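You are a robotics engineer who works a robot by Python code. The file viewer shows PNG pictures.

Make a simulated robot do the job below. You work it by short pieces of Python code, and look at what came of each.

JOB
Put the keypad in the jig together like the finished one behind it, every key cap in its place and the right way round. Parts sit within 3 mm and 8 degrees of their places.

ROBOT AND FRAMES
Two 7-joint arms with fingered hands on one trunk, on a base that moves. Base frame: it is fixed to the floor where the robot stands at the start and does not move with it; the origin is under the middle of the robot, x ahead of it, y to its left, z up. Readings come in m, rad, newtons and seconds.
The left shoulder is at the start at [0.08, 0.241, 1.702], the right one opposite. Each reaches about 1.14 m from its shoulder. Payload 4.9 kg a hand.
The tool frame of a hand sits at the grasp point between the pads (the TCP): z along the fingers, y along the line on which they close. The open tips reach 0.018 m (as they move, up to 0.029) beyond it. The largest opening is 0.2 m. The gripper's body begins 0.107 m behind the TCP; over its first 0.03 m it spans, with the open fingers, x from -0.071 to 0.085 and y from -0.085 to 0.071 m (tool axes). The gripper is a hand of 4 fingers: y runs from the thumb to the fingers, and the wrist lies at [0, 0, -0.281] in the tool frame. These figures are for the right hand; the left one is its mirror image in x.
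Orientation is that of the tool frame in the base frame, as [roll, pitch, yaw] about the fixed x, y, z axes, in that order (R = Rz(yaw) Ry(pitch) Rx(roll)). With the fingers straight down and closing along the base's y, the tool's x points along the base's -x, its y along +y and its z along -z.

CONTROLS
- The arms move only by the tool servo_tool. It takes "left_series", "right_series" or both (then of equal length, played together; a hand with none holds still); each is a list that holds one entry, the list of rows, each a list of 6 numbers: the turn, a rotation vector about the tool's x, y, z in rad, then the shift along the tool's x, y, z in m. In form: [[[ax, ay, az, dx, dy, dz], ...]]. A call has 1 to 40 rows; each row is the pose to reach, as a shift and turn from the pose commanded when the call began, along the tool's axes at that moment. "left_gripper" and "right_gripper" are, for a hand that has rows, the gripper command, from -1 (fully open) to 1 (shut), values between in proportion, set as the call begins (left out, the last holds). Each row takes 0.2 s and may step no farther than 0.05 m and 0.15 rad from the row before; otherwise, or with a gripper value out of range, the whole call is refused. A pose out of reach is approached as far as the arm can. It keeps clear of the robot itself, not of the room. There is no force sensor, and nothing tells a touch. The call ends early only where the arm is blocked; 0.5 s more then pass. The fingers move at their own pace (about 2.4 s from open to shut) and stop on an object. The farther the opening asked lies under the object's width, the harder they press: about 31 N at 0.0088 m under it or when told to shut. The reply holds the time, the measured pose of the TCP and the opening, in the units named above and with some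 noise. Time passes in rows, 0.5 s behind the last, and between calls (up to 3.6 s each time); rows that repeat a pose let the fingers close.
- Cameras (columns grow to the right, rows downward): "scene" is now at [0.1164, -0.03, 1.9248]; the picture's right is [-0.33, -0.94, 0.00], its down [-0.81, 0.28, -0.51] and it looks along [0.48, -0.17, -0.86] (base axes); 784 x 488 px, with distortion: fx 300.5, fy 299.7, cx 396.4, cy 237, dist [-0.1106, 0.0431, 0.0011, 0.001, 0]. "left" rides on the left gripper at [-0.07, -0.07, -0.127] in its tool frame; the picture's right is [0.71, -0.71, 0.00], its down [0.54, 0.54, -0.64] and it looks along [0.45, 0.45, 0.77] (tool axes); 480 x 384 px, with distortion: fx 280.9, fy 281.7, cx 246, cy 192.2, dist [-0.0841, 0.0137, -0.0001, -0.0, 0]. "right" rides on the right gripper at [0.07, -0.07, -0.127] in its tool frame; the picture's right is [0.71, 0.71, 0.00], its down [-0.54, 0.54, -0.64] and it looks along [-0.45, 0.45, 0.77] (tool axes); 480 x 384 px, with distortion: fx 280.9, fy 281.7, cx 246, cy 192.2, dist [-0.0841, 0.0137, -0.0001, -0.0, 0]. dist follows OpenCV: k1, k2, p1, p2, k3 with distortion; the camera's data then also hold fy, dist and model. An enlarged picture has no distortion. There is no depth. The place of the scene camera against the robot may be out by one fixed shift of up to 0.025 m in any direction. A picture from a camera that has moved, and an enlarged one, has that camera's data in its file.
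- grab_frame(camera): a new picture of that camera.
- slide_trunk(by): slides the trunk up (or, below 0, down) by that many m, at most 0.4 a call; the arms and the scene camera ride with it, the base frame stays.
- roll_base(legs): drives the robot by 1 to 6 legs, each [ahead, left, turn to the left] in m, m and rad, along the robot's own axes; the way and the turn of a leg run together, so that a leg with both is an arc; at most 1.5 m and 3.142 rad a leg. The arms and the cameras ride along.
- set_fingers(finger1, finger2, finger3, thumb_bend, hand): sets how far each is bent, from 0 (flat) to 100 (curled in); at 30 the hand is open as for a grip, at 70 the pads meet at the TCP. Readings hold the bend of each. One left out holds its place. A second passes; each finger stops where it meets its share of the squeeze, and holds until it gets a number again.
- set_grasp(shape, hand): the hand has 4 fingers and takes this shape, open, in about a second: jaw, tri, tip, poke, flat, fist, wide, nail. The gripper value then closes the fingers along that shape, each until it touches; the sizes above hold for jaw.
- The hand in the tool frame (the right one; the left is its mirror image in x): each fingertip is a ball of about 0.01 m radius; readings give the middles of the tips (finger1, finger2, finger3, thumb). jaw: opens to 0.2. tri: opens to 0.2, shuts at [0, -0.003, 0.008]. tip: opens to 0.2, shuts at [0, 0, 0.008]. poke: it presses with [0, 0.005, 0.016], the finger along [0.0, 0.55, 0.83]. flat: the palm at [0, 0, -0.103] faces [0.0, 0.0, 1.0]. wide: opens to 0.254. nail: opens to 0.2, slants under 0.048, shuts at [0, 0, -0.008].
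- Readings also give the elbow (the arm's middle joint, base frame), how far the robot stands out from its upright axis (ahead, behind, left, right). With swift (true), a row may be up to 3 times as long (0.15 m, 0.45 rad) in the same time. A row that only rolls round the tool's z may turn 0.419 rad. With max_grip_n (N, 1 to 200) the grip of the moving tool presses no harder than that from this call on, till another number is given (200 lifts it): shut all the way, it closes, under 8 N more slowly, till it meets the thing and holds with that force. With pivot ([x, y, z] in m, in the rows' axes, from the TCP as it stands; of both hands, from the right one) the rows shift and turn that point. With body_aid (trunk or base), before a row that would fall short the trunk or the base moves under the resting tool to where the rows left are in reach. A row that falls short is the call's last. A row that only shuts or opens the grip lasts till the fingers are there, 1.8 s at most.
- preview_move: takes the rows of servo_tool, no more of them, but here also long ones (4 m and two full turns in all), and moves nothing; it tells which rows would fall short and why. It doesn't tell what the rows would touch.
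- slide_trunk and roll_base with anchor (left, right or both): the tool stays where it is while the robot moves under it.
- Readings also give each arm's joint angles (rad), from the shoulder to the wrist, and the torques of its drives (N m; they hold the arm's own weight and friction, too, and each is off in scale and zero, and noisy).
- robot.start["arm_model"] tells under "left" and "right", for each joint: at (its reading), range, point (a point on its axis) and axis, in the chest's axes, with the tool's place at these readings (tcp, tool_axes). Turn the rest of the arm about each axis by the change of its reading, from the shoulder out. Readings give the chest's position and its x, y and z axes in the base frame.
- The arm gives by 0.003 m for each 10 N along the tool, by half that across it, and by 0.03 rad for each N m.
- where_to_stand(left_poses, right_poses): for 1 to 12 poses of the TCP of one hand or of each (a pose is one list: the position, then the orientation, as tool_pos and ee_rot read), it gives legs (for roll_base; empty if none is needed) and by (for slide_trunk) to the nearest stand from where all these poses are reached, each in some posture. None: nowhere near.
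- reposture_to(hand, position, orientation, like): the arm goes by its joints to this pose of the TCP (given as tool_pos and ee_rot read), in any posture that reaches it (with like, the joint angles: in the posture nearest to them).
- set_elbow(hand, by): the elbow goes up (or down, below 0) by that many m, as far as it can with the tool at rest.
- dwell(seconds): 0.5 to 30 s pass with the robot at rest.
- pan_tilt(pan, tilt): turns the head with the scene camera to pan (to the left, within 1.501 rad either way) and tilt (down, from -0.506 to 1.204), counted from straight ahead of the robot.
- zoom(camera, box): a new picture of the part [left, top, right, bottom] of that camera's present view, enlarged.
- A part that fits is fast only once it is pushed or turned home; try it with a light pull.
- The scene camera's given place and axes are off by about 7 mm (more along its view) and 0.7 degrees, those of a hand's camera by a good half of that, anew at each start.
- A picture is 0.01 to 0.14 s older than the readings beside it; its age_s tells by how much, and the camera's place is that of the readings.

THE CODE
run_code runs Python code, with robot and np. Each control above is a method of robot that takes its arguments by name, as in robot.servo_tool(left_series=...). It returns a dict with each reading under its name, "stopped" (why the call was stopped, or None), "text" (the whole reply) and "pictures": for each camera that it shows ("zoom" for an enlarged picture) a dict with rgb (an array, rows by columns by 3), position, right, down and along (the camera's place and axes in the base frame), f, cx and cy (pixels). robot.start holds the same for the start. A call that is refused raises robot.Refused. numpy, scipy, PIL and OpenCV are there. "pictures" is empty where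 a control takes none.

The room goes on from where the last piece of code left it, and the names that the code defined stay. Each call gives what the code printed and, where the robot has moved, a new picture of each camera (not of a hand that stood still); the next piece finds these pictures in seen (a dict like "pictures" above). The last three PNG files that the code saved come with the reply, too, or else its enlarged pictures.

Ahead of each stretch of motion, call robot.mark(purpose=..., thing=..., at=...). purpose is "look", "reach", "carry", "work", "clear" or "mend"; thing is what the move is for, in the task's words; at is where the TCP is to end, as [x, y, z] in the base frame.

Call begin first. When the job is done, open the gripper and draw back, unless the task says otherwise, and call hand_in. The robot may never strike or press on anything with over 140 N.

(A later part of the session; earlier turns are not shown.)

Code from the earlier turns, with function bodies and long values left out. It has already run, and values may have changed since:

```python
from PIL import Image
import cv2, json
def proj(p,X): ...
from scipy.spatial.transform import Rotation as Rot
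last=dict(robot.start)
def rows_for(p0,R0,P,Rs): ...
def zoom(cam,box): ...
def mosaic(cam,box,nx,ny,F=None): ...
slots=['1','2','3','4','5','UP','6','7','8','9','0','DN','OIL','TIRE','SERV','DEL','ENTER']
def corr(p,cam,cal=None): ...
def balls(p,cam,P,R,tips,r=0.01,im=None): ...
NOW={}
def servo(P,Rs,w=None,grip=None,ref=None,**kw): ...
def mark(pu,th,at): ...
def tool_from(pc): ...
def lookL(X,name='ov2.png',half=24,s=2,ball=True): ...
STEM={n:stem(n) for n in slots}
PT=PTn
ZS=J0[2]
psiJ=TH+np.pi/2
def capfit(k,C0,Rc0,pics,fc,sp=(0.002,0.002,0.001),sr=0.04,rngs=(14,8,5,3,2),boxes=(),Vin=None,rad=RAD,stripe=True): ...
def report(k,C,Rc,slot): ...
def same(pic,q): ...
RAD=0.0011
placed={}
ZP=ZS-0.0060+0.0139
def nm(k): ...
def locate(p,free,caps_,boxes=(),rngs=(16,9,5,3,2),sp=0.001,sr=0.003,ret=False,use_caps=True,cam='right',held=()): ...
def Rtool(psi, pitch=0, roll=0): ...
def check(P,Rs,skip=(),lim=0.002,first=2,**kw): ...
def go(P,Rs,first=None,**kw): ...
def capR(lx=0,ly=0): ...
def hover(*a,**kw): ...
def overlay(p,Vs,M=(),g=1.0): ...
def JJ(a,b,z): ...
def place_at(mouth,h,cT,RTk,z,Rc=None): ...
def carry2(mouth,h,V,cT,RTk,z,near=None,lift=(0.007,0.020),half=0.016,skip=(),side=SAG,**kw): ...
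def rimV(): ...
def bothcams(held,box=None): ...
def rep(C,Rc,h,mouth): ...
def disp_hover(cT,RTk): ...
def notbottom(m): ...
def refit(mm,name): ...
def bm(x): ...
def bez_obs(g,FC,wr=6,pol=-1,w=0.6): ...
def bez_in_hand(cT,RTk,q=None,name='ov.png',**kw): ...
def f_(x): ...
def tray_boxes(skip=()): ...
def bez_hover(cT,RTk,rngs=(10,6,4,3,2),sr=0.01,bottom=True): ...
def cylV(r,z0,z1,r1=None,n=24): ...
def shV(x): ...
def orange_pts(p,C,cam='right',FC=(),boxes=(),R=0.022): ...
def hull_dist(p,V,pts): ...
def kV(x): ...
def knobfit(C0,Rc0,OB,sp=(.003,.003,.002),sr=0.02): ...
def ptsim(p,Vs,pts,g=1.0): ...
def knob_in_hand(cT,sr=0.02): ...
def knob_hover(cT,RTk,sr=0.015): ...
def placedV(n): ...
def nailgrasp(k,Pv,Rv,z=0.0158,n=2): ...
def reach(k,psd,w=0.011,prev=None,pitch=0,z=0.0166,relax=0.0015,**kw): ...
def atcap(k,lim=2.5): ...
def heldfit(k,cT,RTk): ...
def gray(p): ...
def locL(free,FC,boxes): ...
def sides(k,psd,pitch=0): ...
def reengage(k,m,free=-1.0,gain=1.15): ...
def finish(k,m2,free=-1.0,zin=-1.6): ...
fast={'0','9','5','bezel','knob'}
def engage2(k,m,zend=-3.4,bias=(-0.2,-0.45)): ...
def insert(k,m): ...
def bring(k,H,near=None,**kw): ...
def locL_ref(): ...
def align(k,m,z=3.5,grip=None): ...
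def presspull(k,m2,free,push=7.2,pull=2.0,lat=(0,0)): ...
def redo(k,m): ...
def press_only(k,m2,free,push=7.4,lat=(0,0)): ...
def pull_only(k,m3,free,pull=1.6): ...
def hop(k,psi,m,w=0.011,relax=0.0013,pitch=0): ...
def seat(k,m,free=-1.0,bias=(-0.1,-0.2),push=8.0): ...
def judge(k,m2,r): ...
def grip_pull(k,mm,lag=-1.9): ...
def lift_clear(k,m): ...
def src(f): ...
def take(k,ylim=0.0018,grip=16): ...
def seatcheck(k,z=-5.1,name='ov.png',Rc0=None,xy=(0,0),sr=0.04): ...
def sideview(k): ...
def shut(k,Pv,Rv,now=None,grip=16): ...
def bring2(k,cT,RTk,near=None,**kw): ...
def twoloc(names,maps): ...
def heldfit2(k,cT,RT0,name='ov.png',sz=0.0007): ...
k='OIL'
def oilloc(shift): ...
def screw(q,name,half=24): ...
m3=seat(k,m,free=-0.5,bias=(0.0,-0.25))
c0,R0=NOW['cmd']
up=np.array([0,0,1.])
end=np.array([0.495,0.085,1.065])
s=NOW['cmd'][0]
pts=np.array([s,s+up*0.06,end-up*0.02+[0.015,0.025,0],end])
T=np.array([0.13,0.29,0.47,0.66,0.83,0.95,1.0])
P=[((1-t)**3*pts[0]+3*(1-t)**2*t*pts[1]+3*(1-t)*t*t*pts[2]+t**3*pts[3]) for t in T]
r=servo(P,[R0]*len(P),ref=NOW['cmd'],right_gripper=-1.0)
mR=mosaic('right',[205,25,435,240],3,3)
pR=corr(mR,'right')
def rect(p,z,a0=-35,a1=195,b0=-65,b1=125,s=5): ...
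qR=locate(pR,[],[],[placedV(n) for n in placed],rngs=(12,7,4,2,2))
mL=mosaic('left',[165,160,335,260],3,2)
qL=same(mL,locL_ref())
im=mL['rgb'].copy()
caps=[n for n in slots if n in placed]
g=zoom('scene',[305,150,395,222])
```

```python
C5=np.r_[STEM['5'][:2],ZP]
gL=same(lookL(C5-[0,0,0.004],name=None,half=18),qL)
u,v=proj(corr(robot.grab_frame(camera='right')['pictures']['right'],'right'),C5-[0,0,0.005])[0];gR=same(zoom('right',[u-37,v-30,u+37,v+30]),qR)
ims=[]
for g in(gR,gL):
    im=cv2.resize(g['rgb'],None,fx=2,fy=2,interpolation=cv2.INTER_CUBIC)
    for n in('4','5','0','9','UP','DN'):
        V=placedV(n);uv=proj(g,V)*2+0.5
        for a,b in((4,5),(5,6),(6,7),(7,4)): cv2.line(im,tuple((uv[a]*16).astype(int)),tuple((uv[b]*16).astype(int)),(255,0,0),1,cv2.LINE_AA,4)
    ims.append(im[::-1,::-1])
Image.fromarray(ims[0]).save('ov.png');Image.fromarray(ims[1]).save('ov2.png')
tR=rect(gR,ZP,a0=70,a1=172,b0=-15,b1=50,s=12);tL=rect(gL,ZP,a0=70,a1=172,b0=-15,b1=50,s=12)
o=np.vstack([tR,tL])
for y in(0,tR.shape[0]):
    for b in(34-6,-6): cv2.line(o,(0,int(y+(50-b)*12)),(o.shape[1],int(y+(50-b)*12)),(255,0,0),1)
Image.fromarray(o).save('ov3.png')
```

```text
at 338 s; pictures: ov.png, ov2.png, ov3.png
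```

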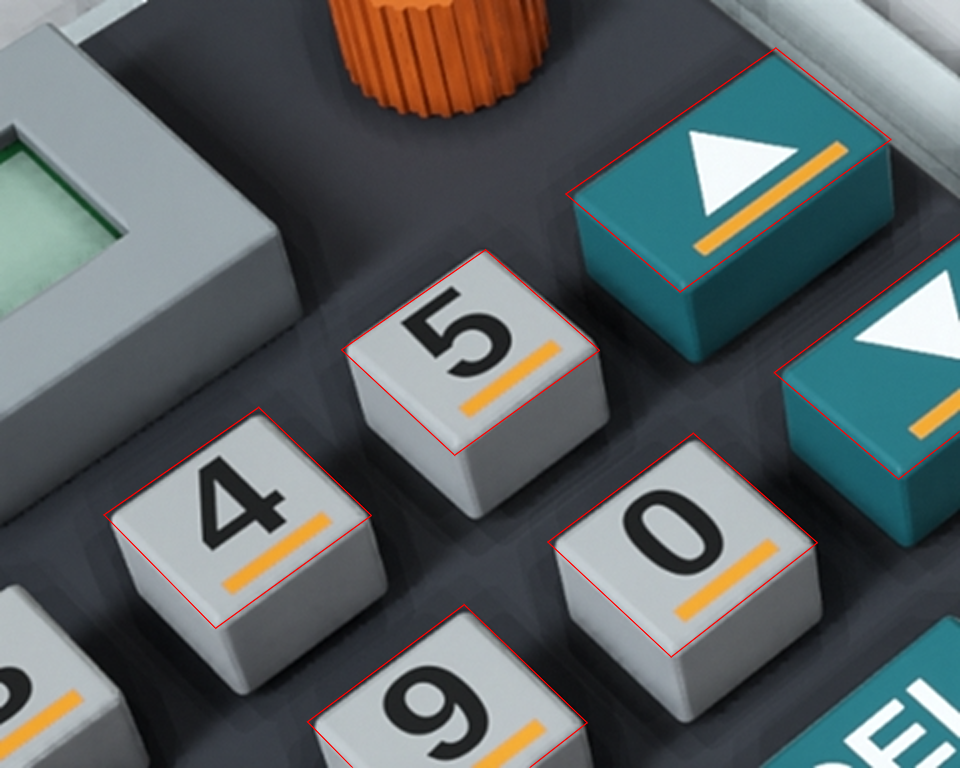

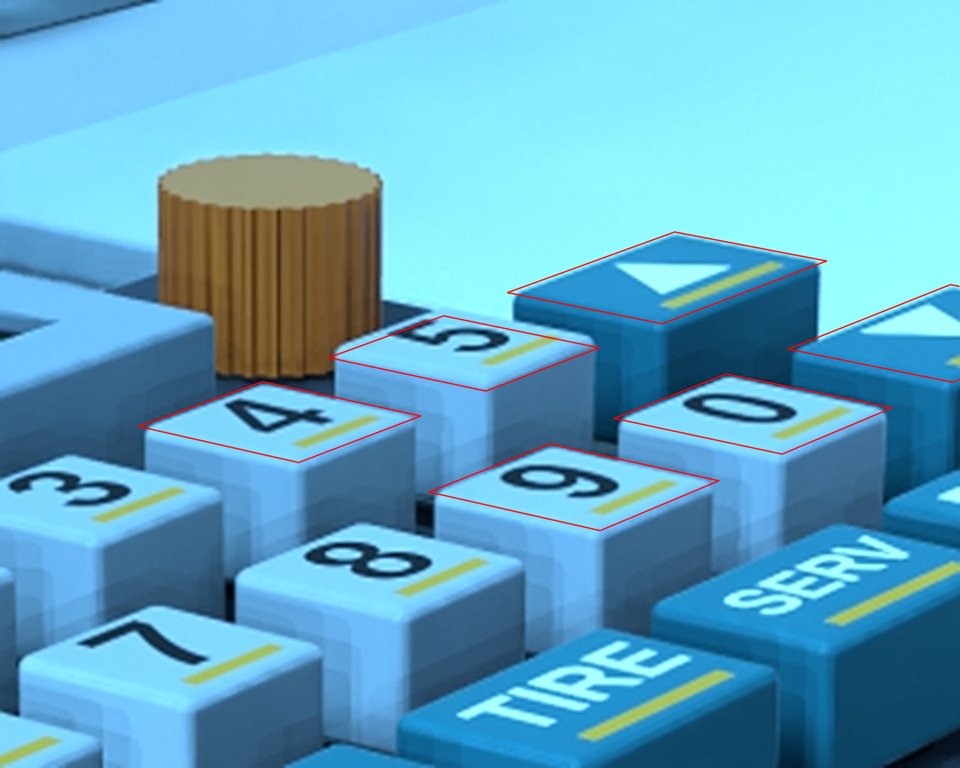

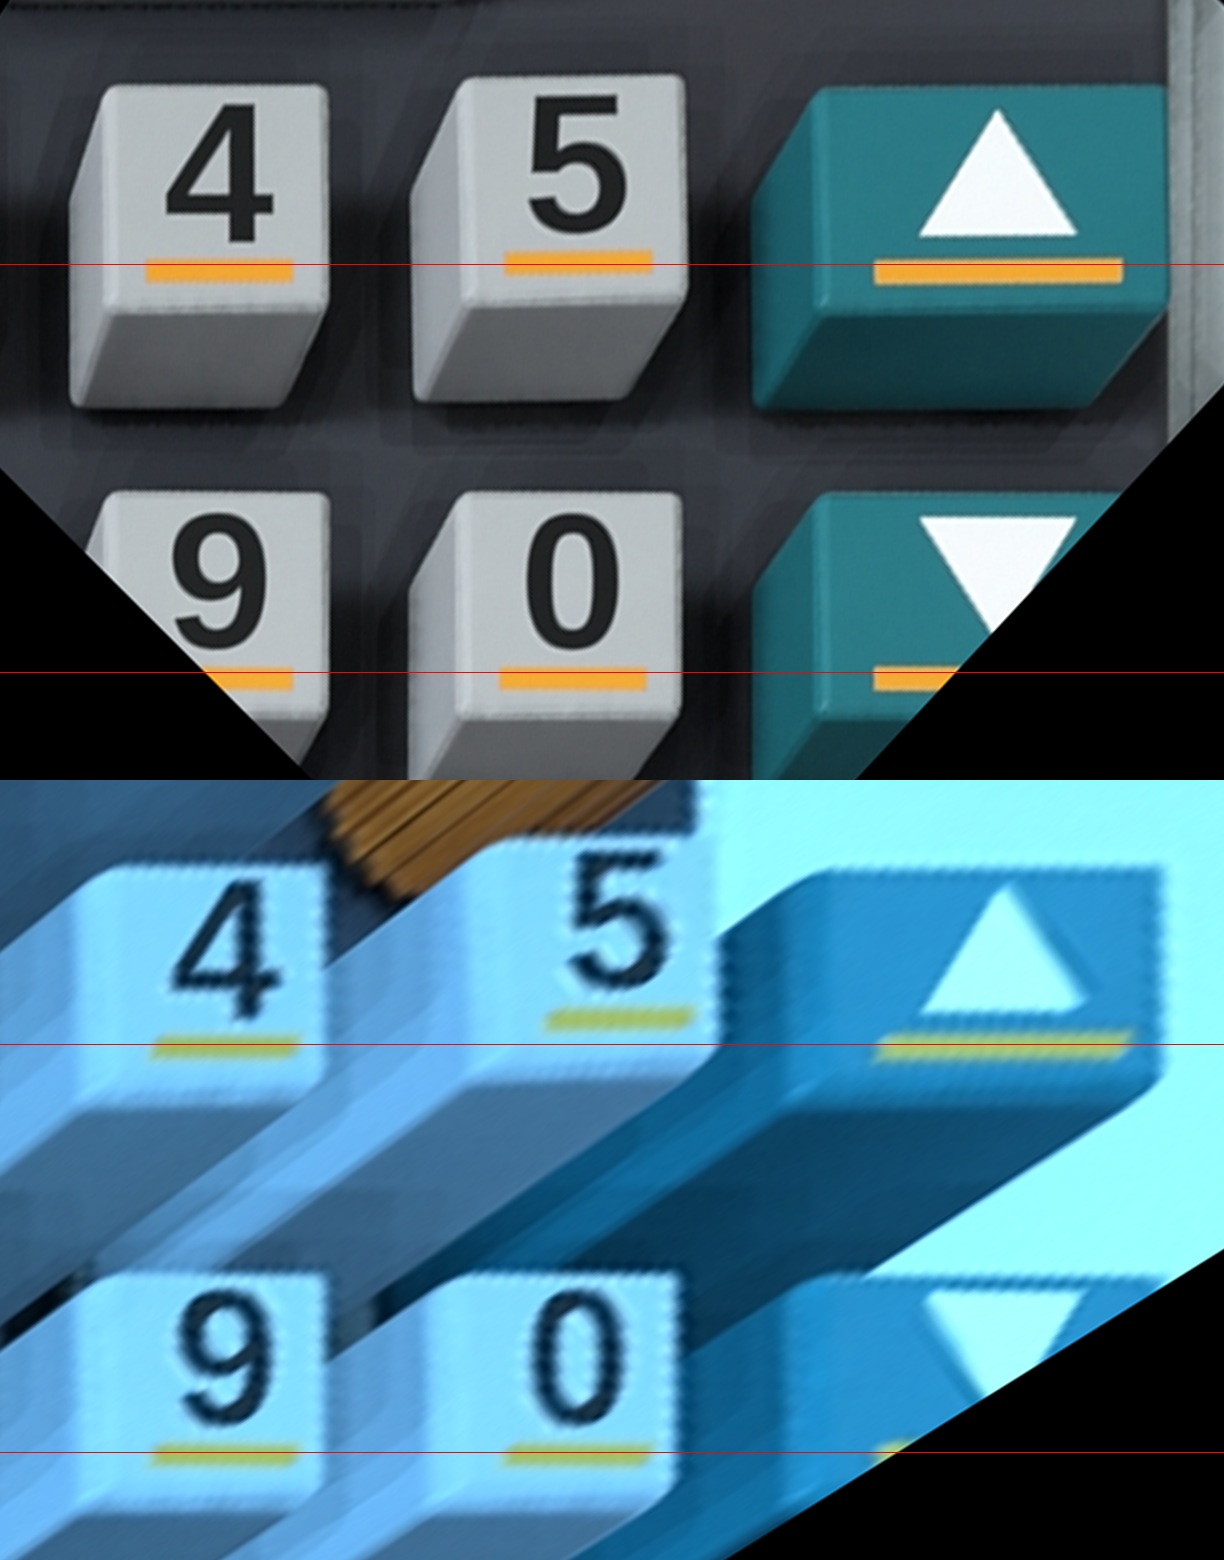

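```python
mL=mosaic('left',[185,185,310,250],3,2);qLm=same(mL,qL)
tL=rect(qLm,ZP,a0=-25,a1=185,b0=-55,b1=55,s=6)
for b in(34-6.5,-6.5,-40.5): cv2.line(tL,(0,int((55-b)*6)),(tL.shape[1],int((55-b)*6)),(255,0,0),1)
Image.fromarray(tL).save('ov3.png')
print(placed['knob'],placed['bezel'],placed['disp'],ZP,ZS,PT['shaft']);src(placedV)
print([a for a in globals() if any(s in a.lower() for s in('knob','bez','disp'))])
ims=[]
for n,half in(('knob',14),('bezel',30)):
    V=placedV(n);g=same(lookL(V.mean(0),name=None,half=half),qL);im=cv2.resize(g['rgb'],None,fx=2,fy=2,interpolation=cv2.INTER_CUBIC)
    uv=proj(g,V)*2+0.5
    for p_ in uv: cv2.circle(im,(int(p_[0]*16),int(p_[1]*16)),32,(255,0,0),1,cv2.LINE_AA,4)
    ims.append(im[::-1,::-1])
Image.fromarray(ims[0]).save('ov.png');Image.fromarray(ims[1]).save('ov2.png')
```

```text
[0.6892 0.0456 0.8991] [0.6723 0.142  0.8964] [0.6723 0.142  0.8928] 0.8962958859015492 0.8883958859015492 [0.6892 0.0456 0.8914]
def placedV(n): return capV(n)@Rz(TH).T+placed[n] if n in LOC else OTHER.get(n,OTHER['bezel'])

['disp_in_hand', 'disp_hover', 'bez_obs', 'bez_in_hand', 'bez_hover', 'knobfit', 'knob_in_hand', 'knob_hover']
at 338 s; pictures: ov3.png, ov.png, ov2.png
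```

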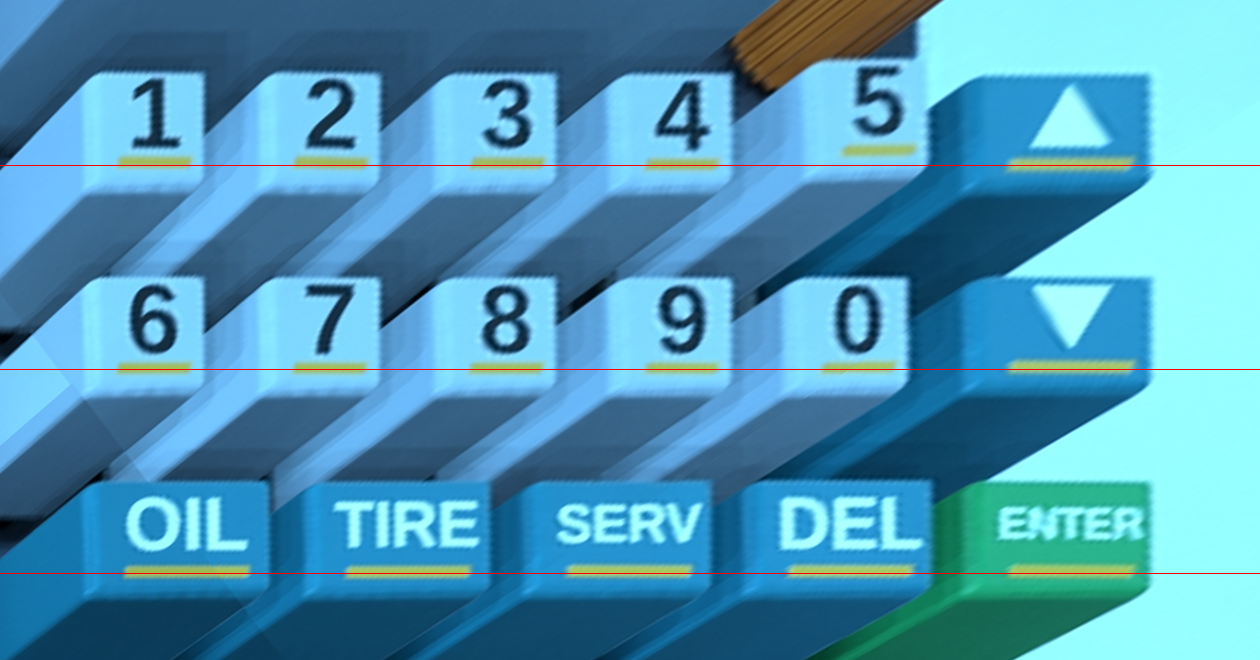

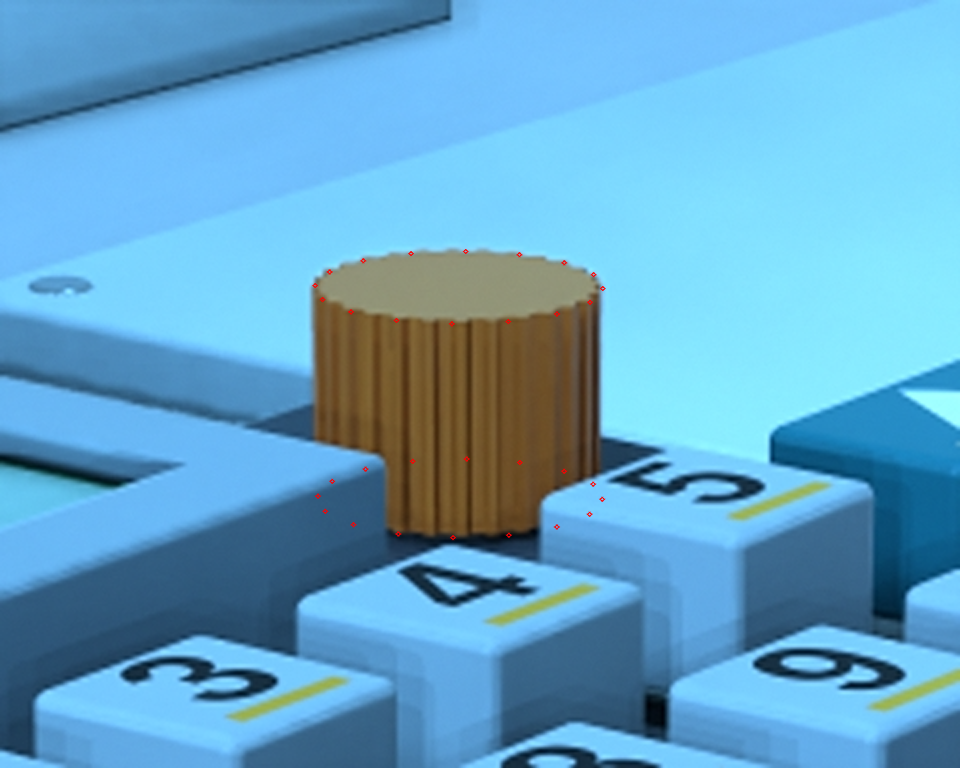

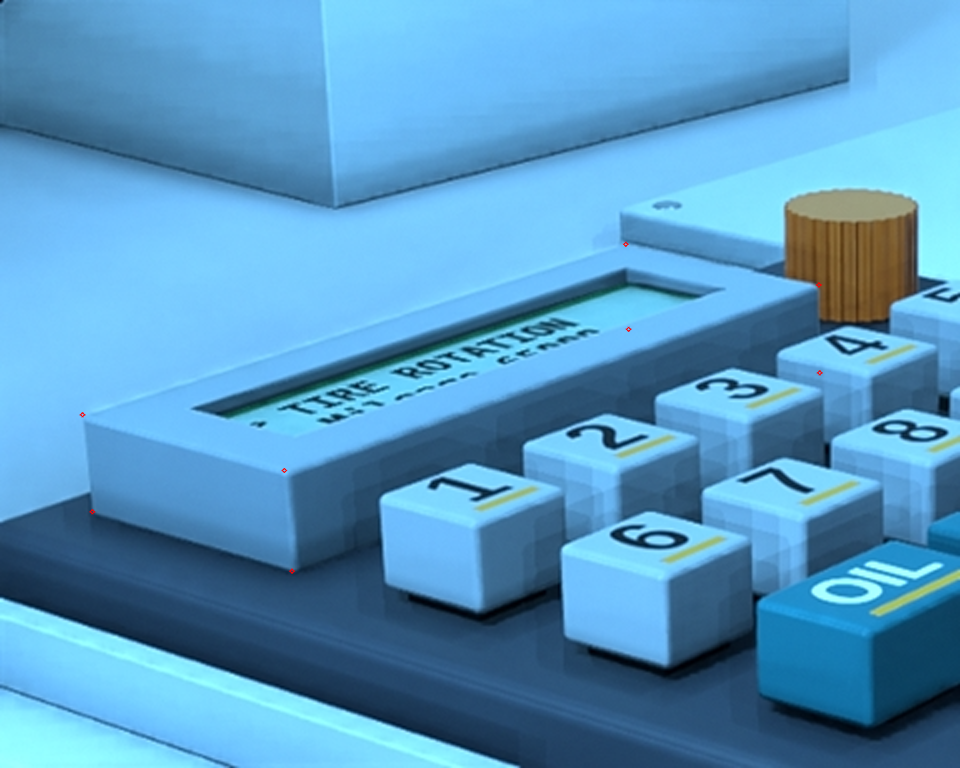

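```python
k='5';fast.discard(k);placed.pop(k,None)
R1=Rtool(psiJ,0);top=np.r_[STEM[k][:2],ZP+0.00115];tgt=top-R1@np.array([0,-0.0012,0.0163])+np.array([0.0006,0.0012,-0.0003])
c0,R0=NOW['cmd'];e=tgt+up*0.009;pts=np.array([c0,c0+(e-c0)*[0.5,0.5,0.1],e+up*0.075,e]);N=13
T=np.array([0.5-0.5*np.cos(np.pi*i/N) for i in range(1,N+1)])*0.6+0.4*np.arange(1,N+1)/N
P=[((1-t)**3*pts[0]+3*(1-t)**2*t*pts[1]+3*(1-t)*t*t*pts[2]+t**3*pts[3]) for t in T];dR=Rot.from_matrix(R0.T@R1).as_rotvec();Rs=[R0@Rot.from_rotvec(dR*t).as_matrix() for t in T]
print([round((p[2]-tgt[2])*1000) for p in P]);check(P,Rs,skip=[k],lim=0.003,half=0.0155)
mark('mend',nm(k),tgt);r=go(P,Rs,w=0.011);mm=seatcheck(k,z=-4.85,sr=0.02);print('in tool',(mm['capT']*1000).round(2))
```

```text
[150, 146, 141, 134, 123, 110, 95, 79, 61, 45, 30, 18, 9]
13 rows; near: {}
every row is in reach
t=341.1 stop=None P=[0.6377 0.0689 0.9222] err_mm=[ 0.34 -1.12 -0.28] err_deg=[ 0.15  0.13 -0.01] w=0.018 tips=[ 0.  11.8  7.3],[  0.4 -19.5   6.6] q7=1.051
locate right ['s7', 's0', 's9', 's4', 's3', 's8', 's2', 's1', 'sENTER', 'sDEL', 'sSERV'] d [-0.4 -0.7  7.1 -0.3 -0.6  0. ] med 0.21
left ref 96 d [ 0.59 -2.63  0.86  0.94  0.29 -0.19] med 0.11
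{'n': [32, 4, 26], 'med': 0.24, 'sd': array([0.36, 0.32, 0.33, 0.05, 0.05, 0.06])}
5: bottom - stem top (right,up,z) mm [-0.04 -0.15 -4.72]  rot deg [0.14 0.33 0.89]
vision-cmd [-0.23 -1.21 -0.67] tcp over seated top [ 0.07  1.57 25.48]
in tool [-0.11 -1.78 24.09]
at 341 s; pictures: scene, right, ov.png
```

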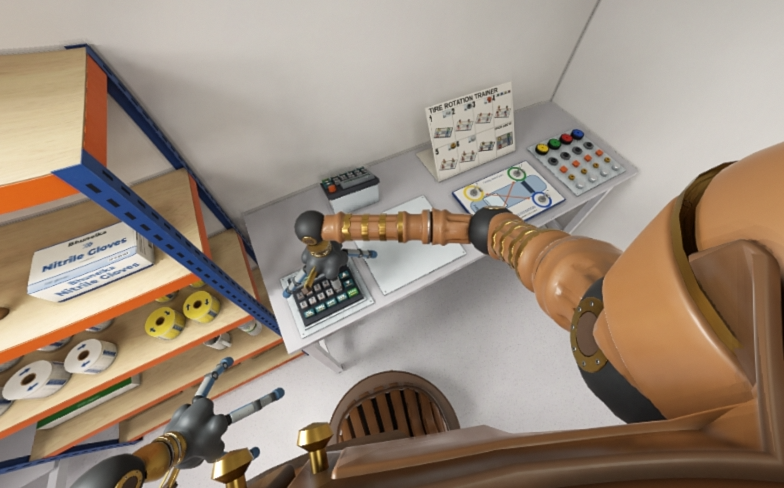

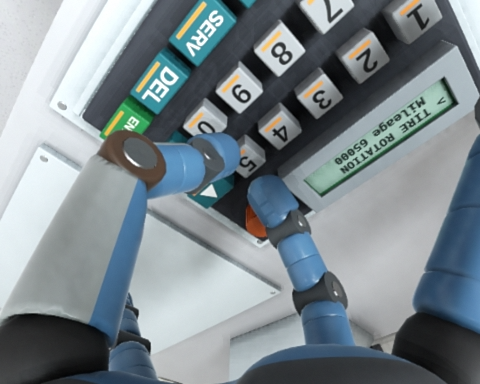

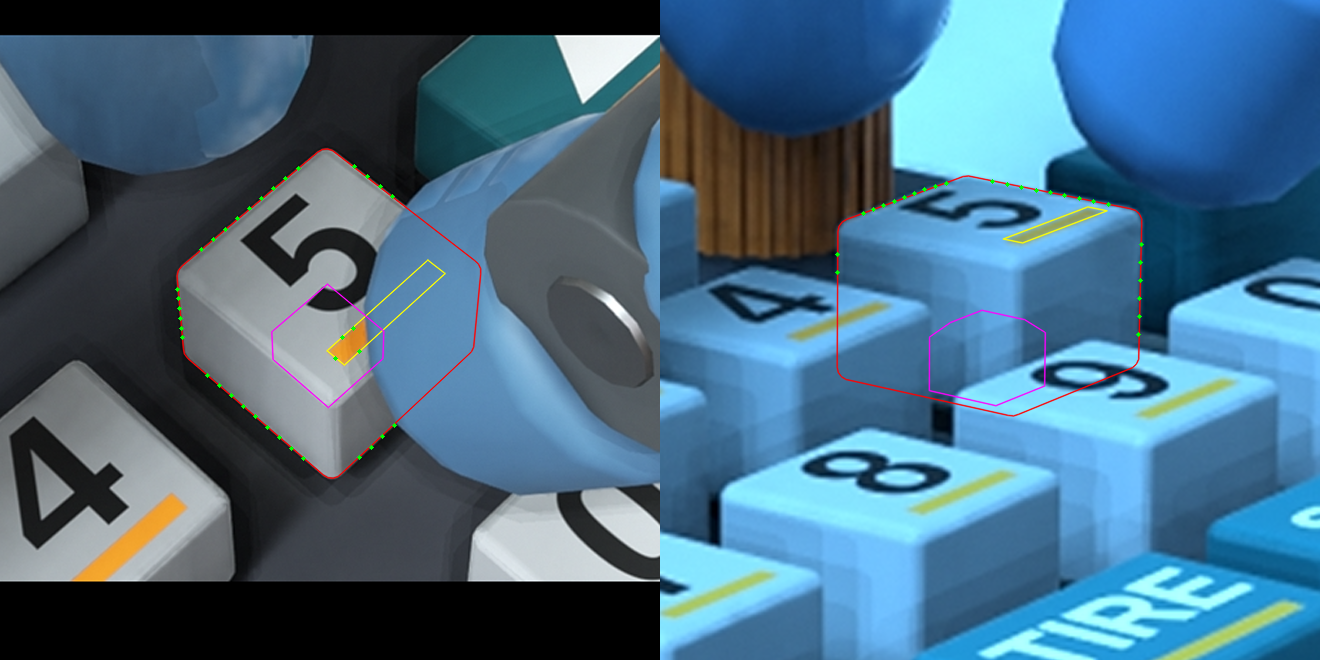

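```python
g=zoom('right',[205,125,295,197]);p=corr(g,'right');P_,R_=tool_from(p)
t=[list(x) for x in last['right_fingertips']];t[1]=[0,0.0155,0.008];t[3]=[0,-0.0155,0.008]
im=balls(g,'right',P_,R_,t);Image.fromarray(cv2.resize(im[::-1,::-1],None,fx=2,fy=2,interpolation=cv2.INTER_CUBIC)).save('ov.png')
gl=same(lookL(top+up*0.008,name=None,half=20),mm['qL']);im=gl['rgb'].copy()
for i in(1,3):
    X=mm['Pv']+mm['Rv']@np.array(t[i]);u,v=proj(gl,X)[0];rr=0.01*gl['f']/np.linalg.norm(X-gl['position']);cv2.circle(im,(int(u*16),int(v*16)),int(rr*16),(255,255,0),1,cv2.LINE_AA,4)
Image.fromarray(cv2.resize(im[::-1,::-1],None,fx=2,fy=2,interpolation=cv2.INTER_CUBIC)).save('ov3.png')
print(last['right_fingertips'],last['right_bend'],last['right_joint torques'],last['right_joint angles'])
```

```text
[[0.1461, 0.0, -0.0134], [0.0, 0.0118, 0.0073], [-0.1444, 0.0003, -0.0118], [0.0004, -0.0195, 0.0066]] [0.0, 70.0, 0.0, 65.0] [0.82, 21.64, 10.67, 9.41, 0.05, 0.03, 0.12] [0.499, 0.766, -1.712, 1.635, 0.759, -1.513, 1.051]
at 341 s; pictures: ov.png, ov3.png
```

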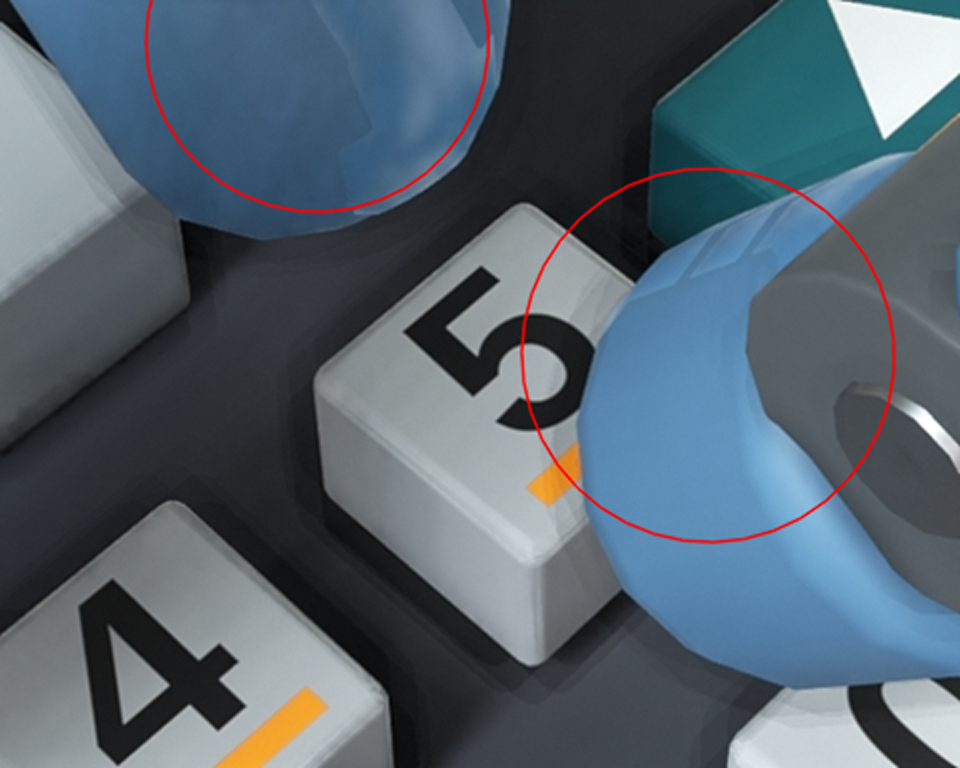

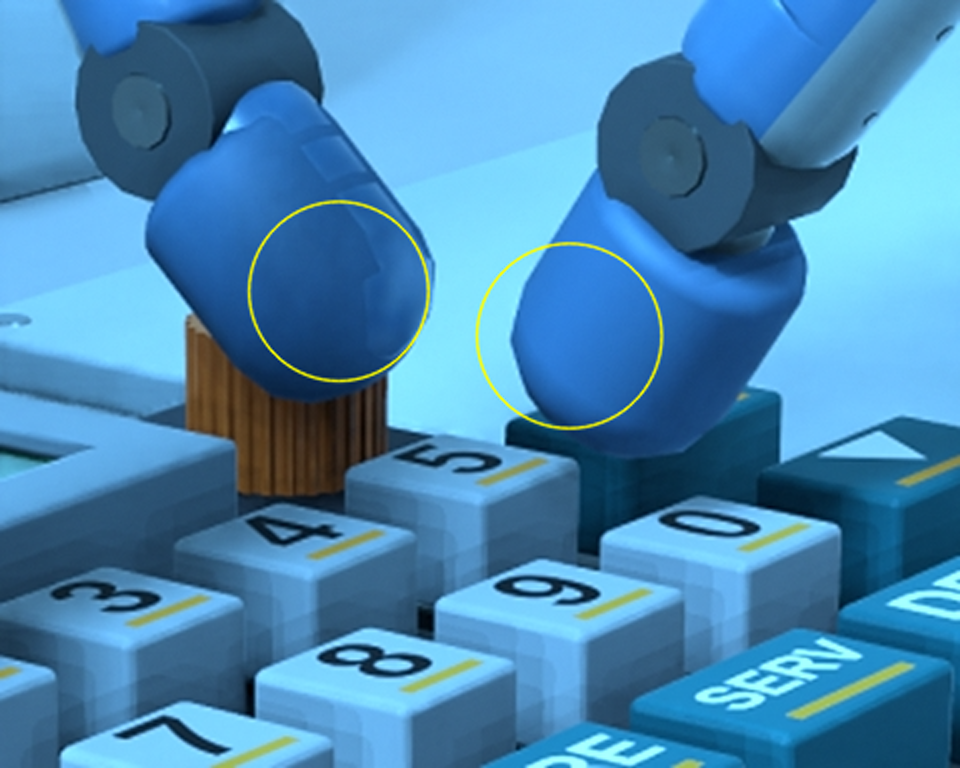

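```python
c0,R0=NOW['cmd'];d=R0@(mm['capT']-np.array([0,-0.0012,0.0162]));tgt=c0+d;print(d*1000)
mark('mend',nm(k),tgt);r=servo([c0+d*[1,1,0.15]],[R0],w=0.0075,ref=NOW['cmd']);print(r['right_fingertips'],r['right_bend'])
AM=robot.start['arm_model']['right']
def jac(r):
    q=np.array(r['right_joint angles'])-np.array(AM['at']);pts=[np.array(p) for p in AM['point']];ax=[np.array(a) for a in AM['axis']];tcp=np.array(AM['tcp'])
    for i in range(7):
        Ri=Rot.from_rotvec(ax[i]*q[i]).as_matrix()
        for j in range(i+1,7): pts[j]=pts[i]+Ri@(pts[j]-pts[i]);ax[j]=Ri@ax[j]
        tcp=pts[i]+Ri@(tcp-pts[i])
    return np.array([np.cross(ax[i],tcp-pts[i]) for i in range(7)])
print(jac(r).round(3),r['right_joint torques'])
```

```text
[-0.5515 -0.2055 -7.894 ]
t=341.9 stop=None P=[0.6369 0.0685 0.9193] err_mm=[ 0.1  -1.32 -1.97] err_deg=[ 0.32 -0.   -0.01] w=0.0095 tips=[0.4 9.8 5.8],[ -0.5 -11.7   7.3] q7=1.051
[[0.1438, 0.0001, -0.0106], [0.0004, 0.0098, 0.0058], [-0.1436, 0.0004, -0.0124], [-0.0005, -0.0117, 0.0073]] [0.0, 71.0, 0.0, 68.0]
[[ 0.267 -0.456  0.001]
 [ 0.577 -0.318  0.273]
 [ 0.411  0.071  0.315]
 [-0.187  0.347  0.299]
 [-0.263  0.097 -0.001]
 [ 0.097  0.263  0.002]
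 [-0.     0.     0.   ]] [-0.28, 20.9, 11.43, 9.21, 0.23, 0.11, 0.01]
at 342 s; pictures: scene, right
```

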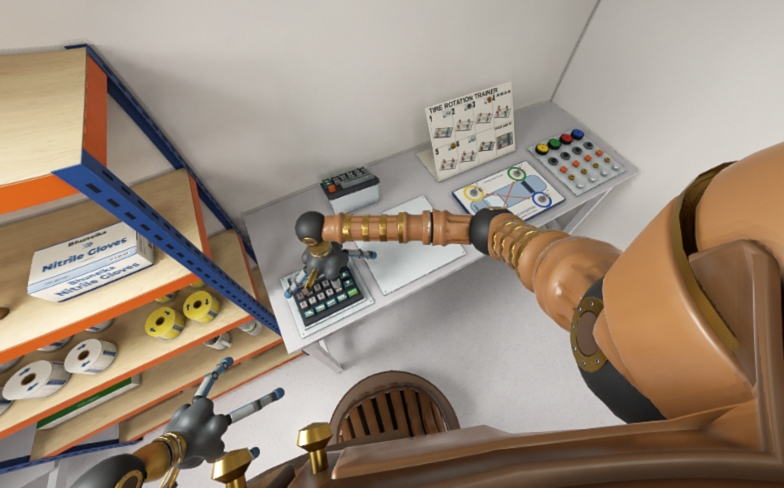

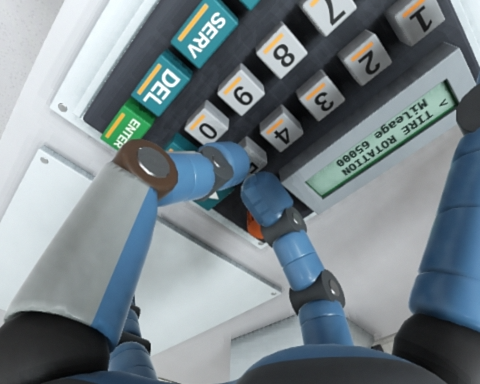

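```python
c1=NOW['cmd'][0];mark('mend',nm(k),tgt);r=servo([c1,c1+(tgt-c1)*0.55,tgt],[R0]*3,w=0.0112,ref=NOW['cmd']);print(r['right_fingertips'],r['right_joint torques'])
mm=seatcheck(k,z=-4.75,sr=0.02);print('in tool',(mm['capT']*1000).round(2))
```

```text
t=343.0 stop=None P=[0.6379 0.0691 0.9147] err_mm=[ 1.1  -0.7   0.17] err_deg=[ 0.34 -0.04 -0.09] w=0.0108 tips=[ 0.6 15.4  8.2],[  0.3 -15.    7.4] q7=1.045
[[0.1427, -0.0001, -0.0114], [0.0006, 0.0154, 0.0082], [-0.147, -0.0001, -0.0129], [0.0003, -0.015, 0.0074]] [0.52, 19.75, 10.88, 9.24, 0.02, 0.03, -0.01]
locate right [] d [0. 0. 0. 0. 0. 0.] med None
left ref 93 d [ 0.55 -2.71  0.76  0.96  0.21 -0.2 ] med 0.11
{'n': [28, 0, 11], 'med': 0.32, 'sd': array([0.81, 0.59, 0.48, 0.11, 0.07, 0.14])}
5: bottom - stem top (right,up,z) mm [ 1.25  2.59 -5.99]  rot deg [-0.19 -0.06  0.76]
vision-cmd [ 1.1  -0.7   0.17] tcp over seated top [-0.09  2.38 18.43]
in tool [-1.43  0.23 18.31]
at 343 s; pictures: scene, right, ov.png
```

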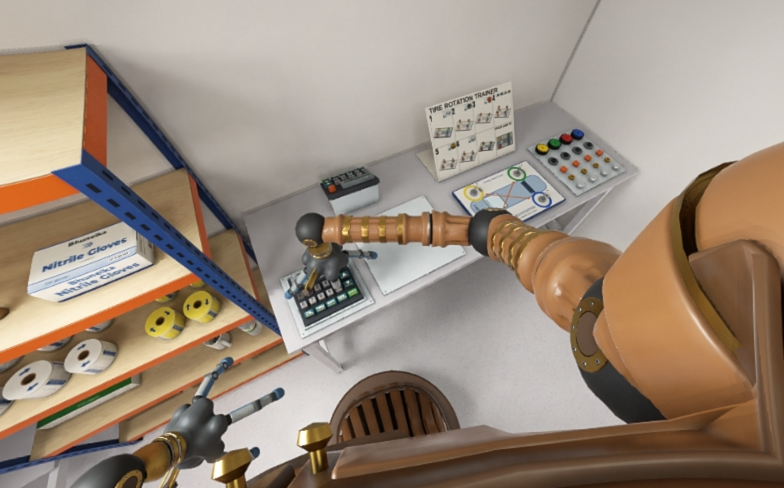

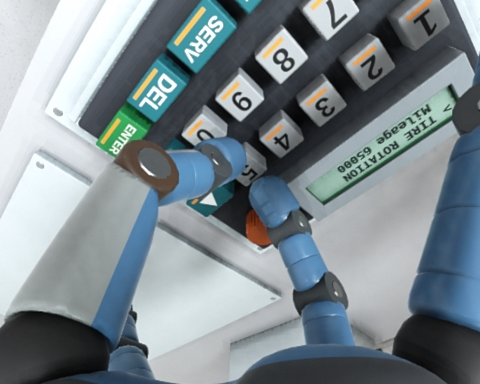

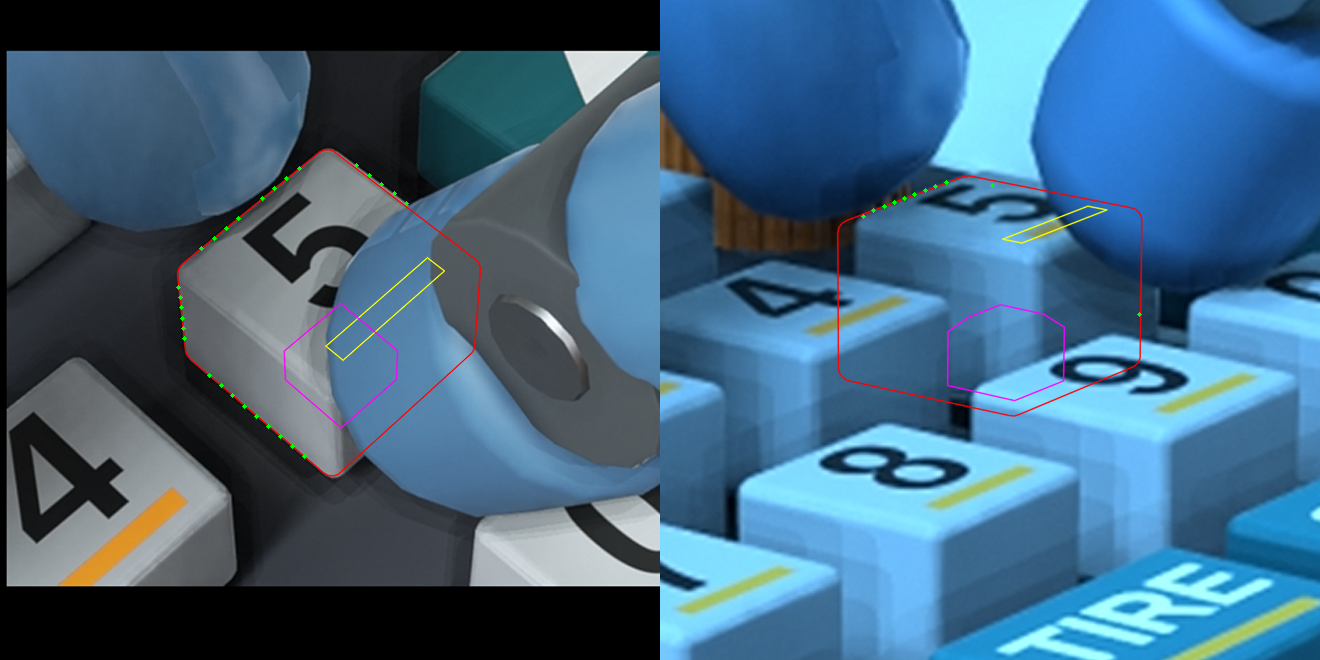

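```python
if '_locate' not in globals(): _locate=locate
SEED={'off':np.array([-0.0003,-0.0012,-0.0005])}
def seeded(p,dz=None):
    P_,R_=tool_from(p);c0,R0=NOW['cmd'];Pn=c0+SEED['off'];Pn[2]=P_[2] if dz is None else c0[2]+dz;dR=R0@R_.T
    q=dict(p);q['position']=Pn+dR@(p['position']-P_)
    for a in('right','down','along'): q[a]=dR@np.array(p[a])
    return q
def locate(p,free,caps_,boxes=(),**kw):
    if kw.get('cam','right')!='right': return _locate(p,free,caps_,boxes,**kw)
    kw=dict(kw);kw['ret']=True;kw['rngs']=(16,10,6,4,2,2);best=None;z0=tool_from(p)[0][2]-NOW['cmd'][0][2]
    for q0 in(seeded(p),p,seeded(p,z0-0.0012),seeded(p,z0+0.0012)):
        q,M=_locate(q0,free,caps_,boxes,**kw)
        if best is None or len(M)>len(best[1]): best=(q,M)
        if len(M)>=7: break
    assert len(best[1])>=4,'no fix'
    SEED['off']=tool_from(best[0])[0]-NOW['cmd'][0];return best[0]
mm=seatcheck(k,z=-4.75,sr=0.02);print('in tool',(mm['capT']*1000).round(2))
```

```text
locate right ['s7', 's0', 's9', 's4', 's3', 's8', 's2', 's1', 'sENTER', 'sDEL', 'sSERV'] d [ 0.3  0.7  9.   0.  -0.8 -0.7] med 0.23
left ref 93 d [ 0.54 -2.73  0.76  0.97  0.2  -0.19] med 0.11
{'n': [29, 0, 14], 'med': 0.2, 'sd': array([0.65, 0.53, 0.4 , 0.1 , 0.07, 0.11])}
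5: bottom - stem top (right,up,z) mm [ 0.07 -0.22 -4.66]  rot deg [-0.26  0.03  0.61]
vision-cmd [-1.09 -0.42  0.14] tcp over seated top [-0.74  0.28 18.4 ]
in tool [-0.9  -0.5  16.95]
at 343 s; pictures: ov.png
```

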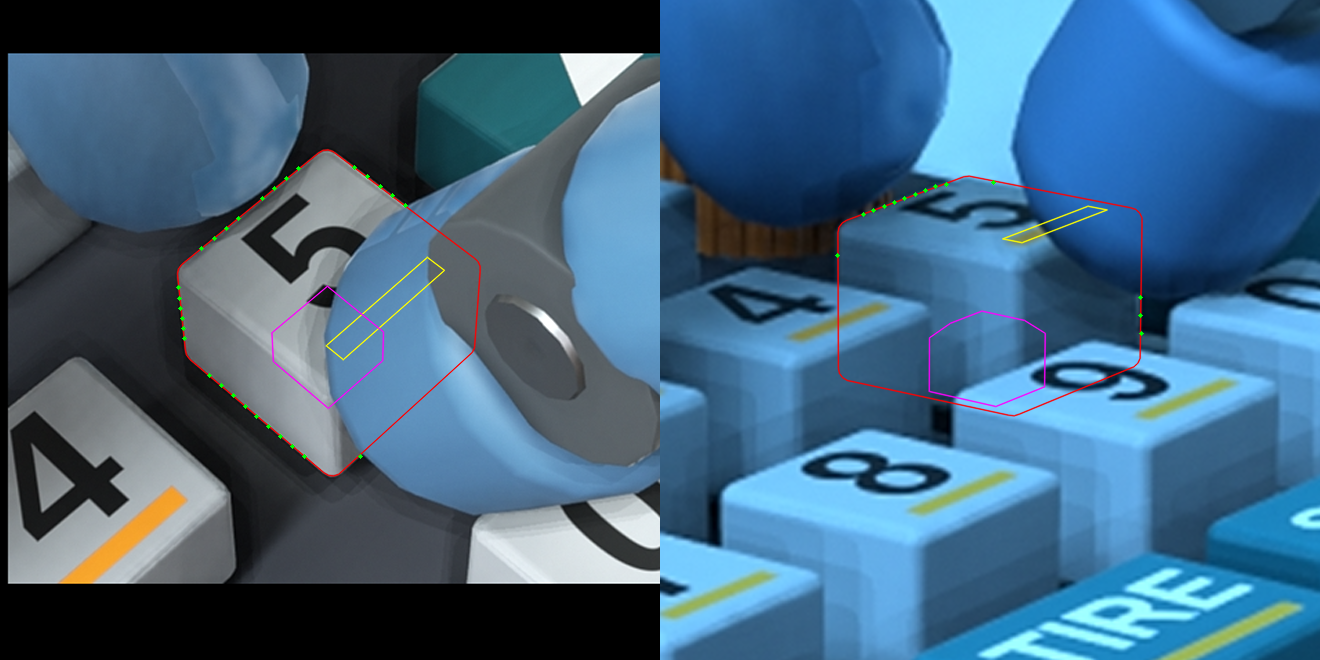

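```python
c0,R0=NOW['cmd'];t=c0+R0@np.array([0,0.0004,0.0008]);mark('mend',nm(k),t)
r=servo([t]*2,[R0]*2,w=0.0,grip=16,ref=NOW['cmd']);print(r['right_fingertips'],r['right_joint torques'])
m=hover(k,np.array([-0.0009,-0.0012,0.0164]),mm['RT'],name='ov2.png')
if m['capT'][2]<0.0174 and np.abs(m['rv']).max()<3:
    d=(4.0-m['e'][2])/1000+0.0008;P=[t+up*0.0015,t+up*d*0.6,t+up*d];mark('mend',nm(k),P[-1]);r=servo(P,[R0]*3,ref=NOW['cmd']);print(r['right_fingertips'],r['right_joint torques']);TQ_UP=np.array(r['right_joint torques'])
    m=hover(k,m['capT'],m['RT'])
```

```text
t=344.1 stop=None P=[0.6381 0.0692 0.9152] err_mm=[ 0.86 -0.7   1.44] err_deg=[ 0.37 -0.11 -0.09] w=0.0002 tips=[0.1 9.5 8.5],[-0.2 -8.5  7.9] q7=1.045
[[0.1357, -0.0002, -0.0049], [0.0001, 0.0095, 0.0085], [-0.1375, 0.0, -0.0079], [-0.0002, -0.0085, 0.0079]] [0.59, 19.16, 9.37, 8.11, 0.15, -0.07, 0.07]
locate right ['s7', 's0', 's9', 's4', 's3', 's8', 's2', 's1', 'sENTER', 'sDEL', 'sSERV'] d [-0.1  0.8  9.4 -0.6 -0.1  0.5] med 0.24
left ref 92 d [ 0.49 -2.79  0.82  0.95  0.1  -0.14] med 0.11
right only [17, 0] 0.09 5: bottom - stem top (right,up,z) mm [-0.29 -0.65 -4.08]  rot deg [-0.29 -0.21 -0.15]
both [17, 0, 6] 0.1 5: bottom - stem top (right,up,z) mm [-0.18 -0.56 -4.3 ]  rot deg [-0.44 -0.49 -0.32]
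in tool [-0.02 -1.12 16.64] [-0.21 -0.51 -0.91] vision-cmd [-1.09 -0.94  0.99]
t=345.2 stop=None P=[0.6386 0.0683 0.9234] err_mm=[ 1.37 -1.55  0.57] err_deg=[ 0.24 -0.04 -0.13] w=0.0002 tips=[0.1 9.5 8.5],[-0.2 -8.5  7.9] q7=1.049
[[0.1213, 0.0006, 0.0051], [0.0001, 0.0095, 0.0085], [-0.1171, 0.0002, 0.0037], [-0.0002, -0.0085, 0.0079]] [-0.31, 19.85, 11.11, 9.43, 0.03, -0.1, 0.1]
locate right ['sDN', 's7', 's0', 's9', 's4', 's3', 's8', 's2', 'sENTER', 'sDEL', 'sSERV'] d [-0.6  0.7  9.7  0.5  0.3  1.4] med 0.18
left ref 88 d [ 0.42 -2.66  0.95  0.82  0.24 -0.3 ] med 0.11
right only [17, 0] 0.03 5: bottom - stem top (right,up,z) mm [0.21 0.77 3.54]  rot deg [-0.53 -0.66 -0.31]
both [17, 0, 22] 0.16 5: bottom - stem top (right,up,z) mm [0.5  1.14 2.77]  rot deg [-0.79 -0.66 -0.44]
in tool [-0.28 -0.63 17.42] [-0.38 -0.15 -0.11] vision-cmd [ 0.25 -1.09 -0.27]
at 345 s; pictures: scene, right, ov2.png, ov.png
```

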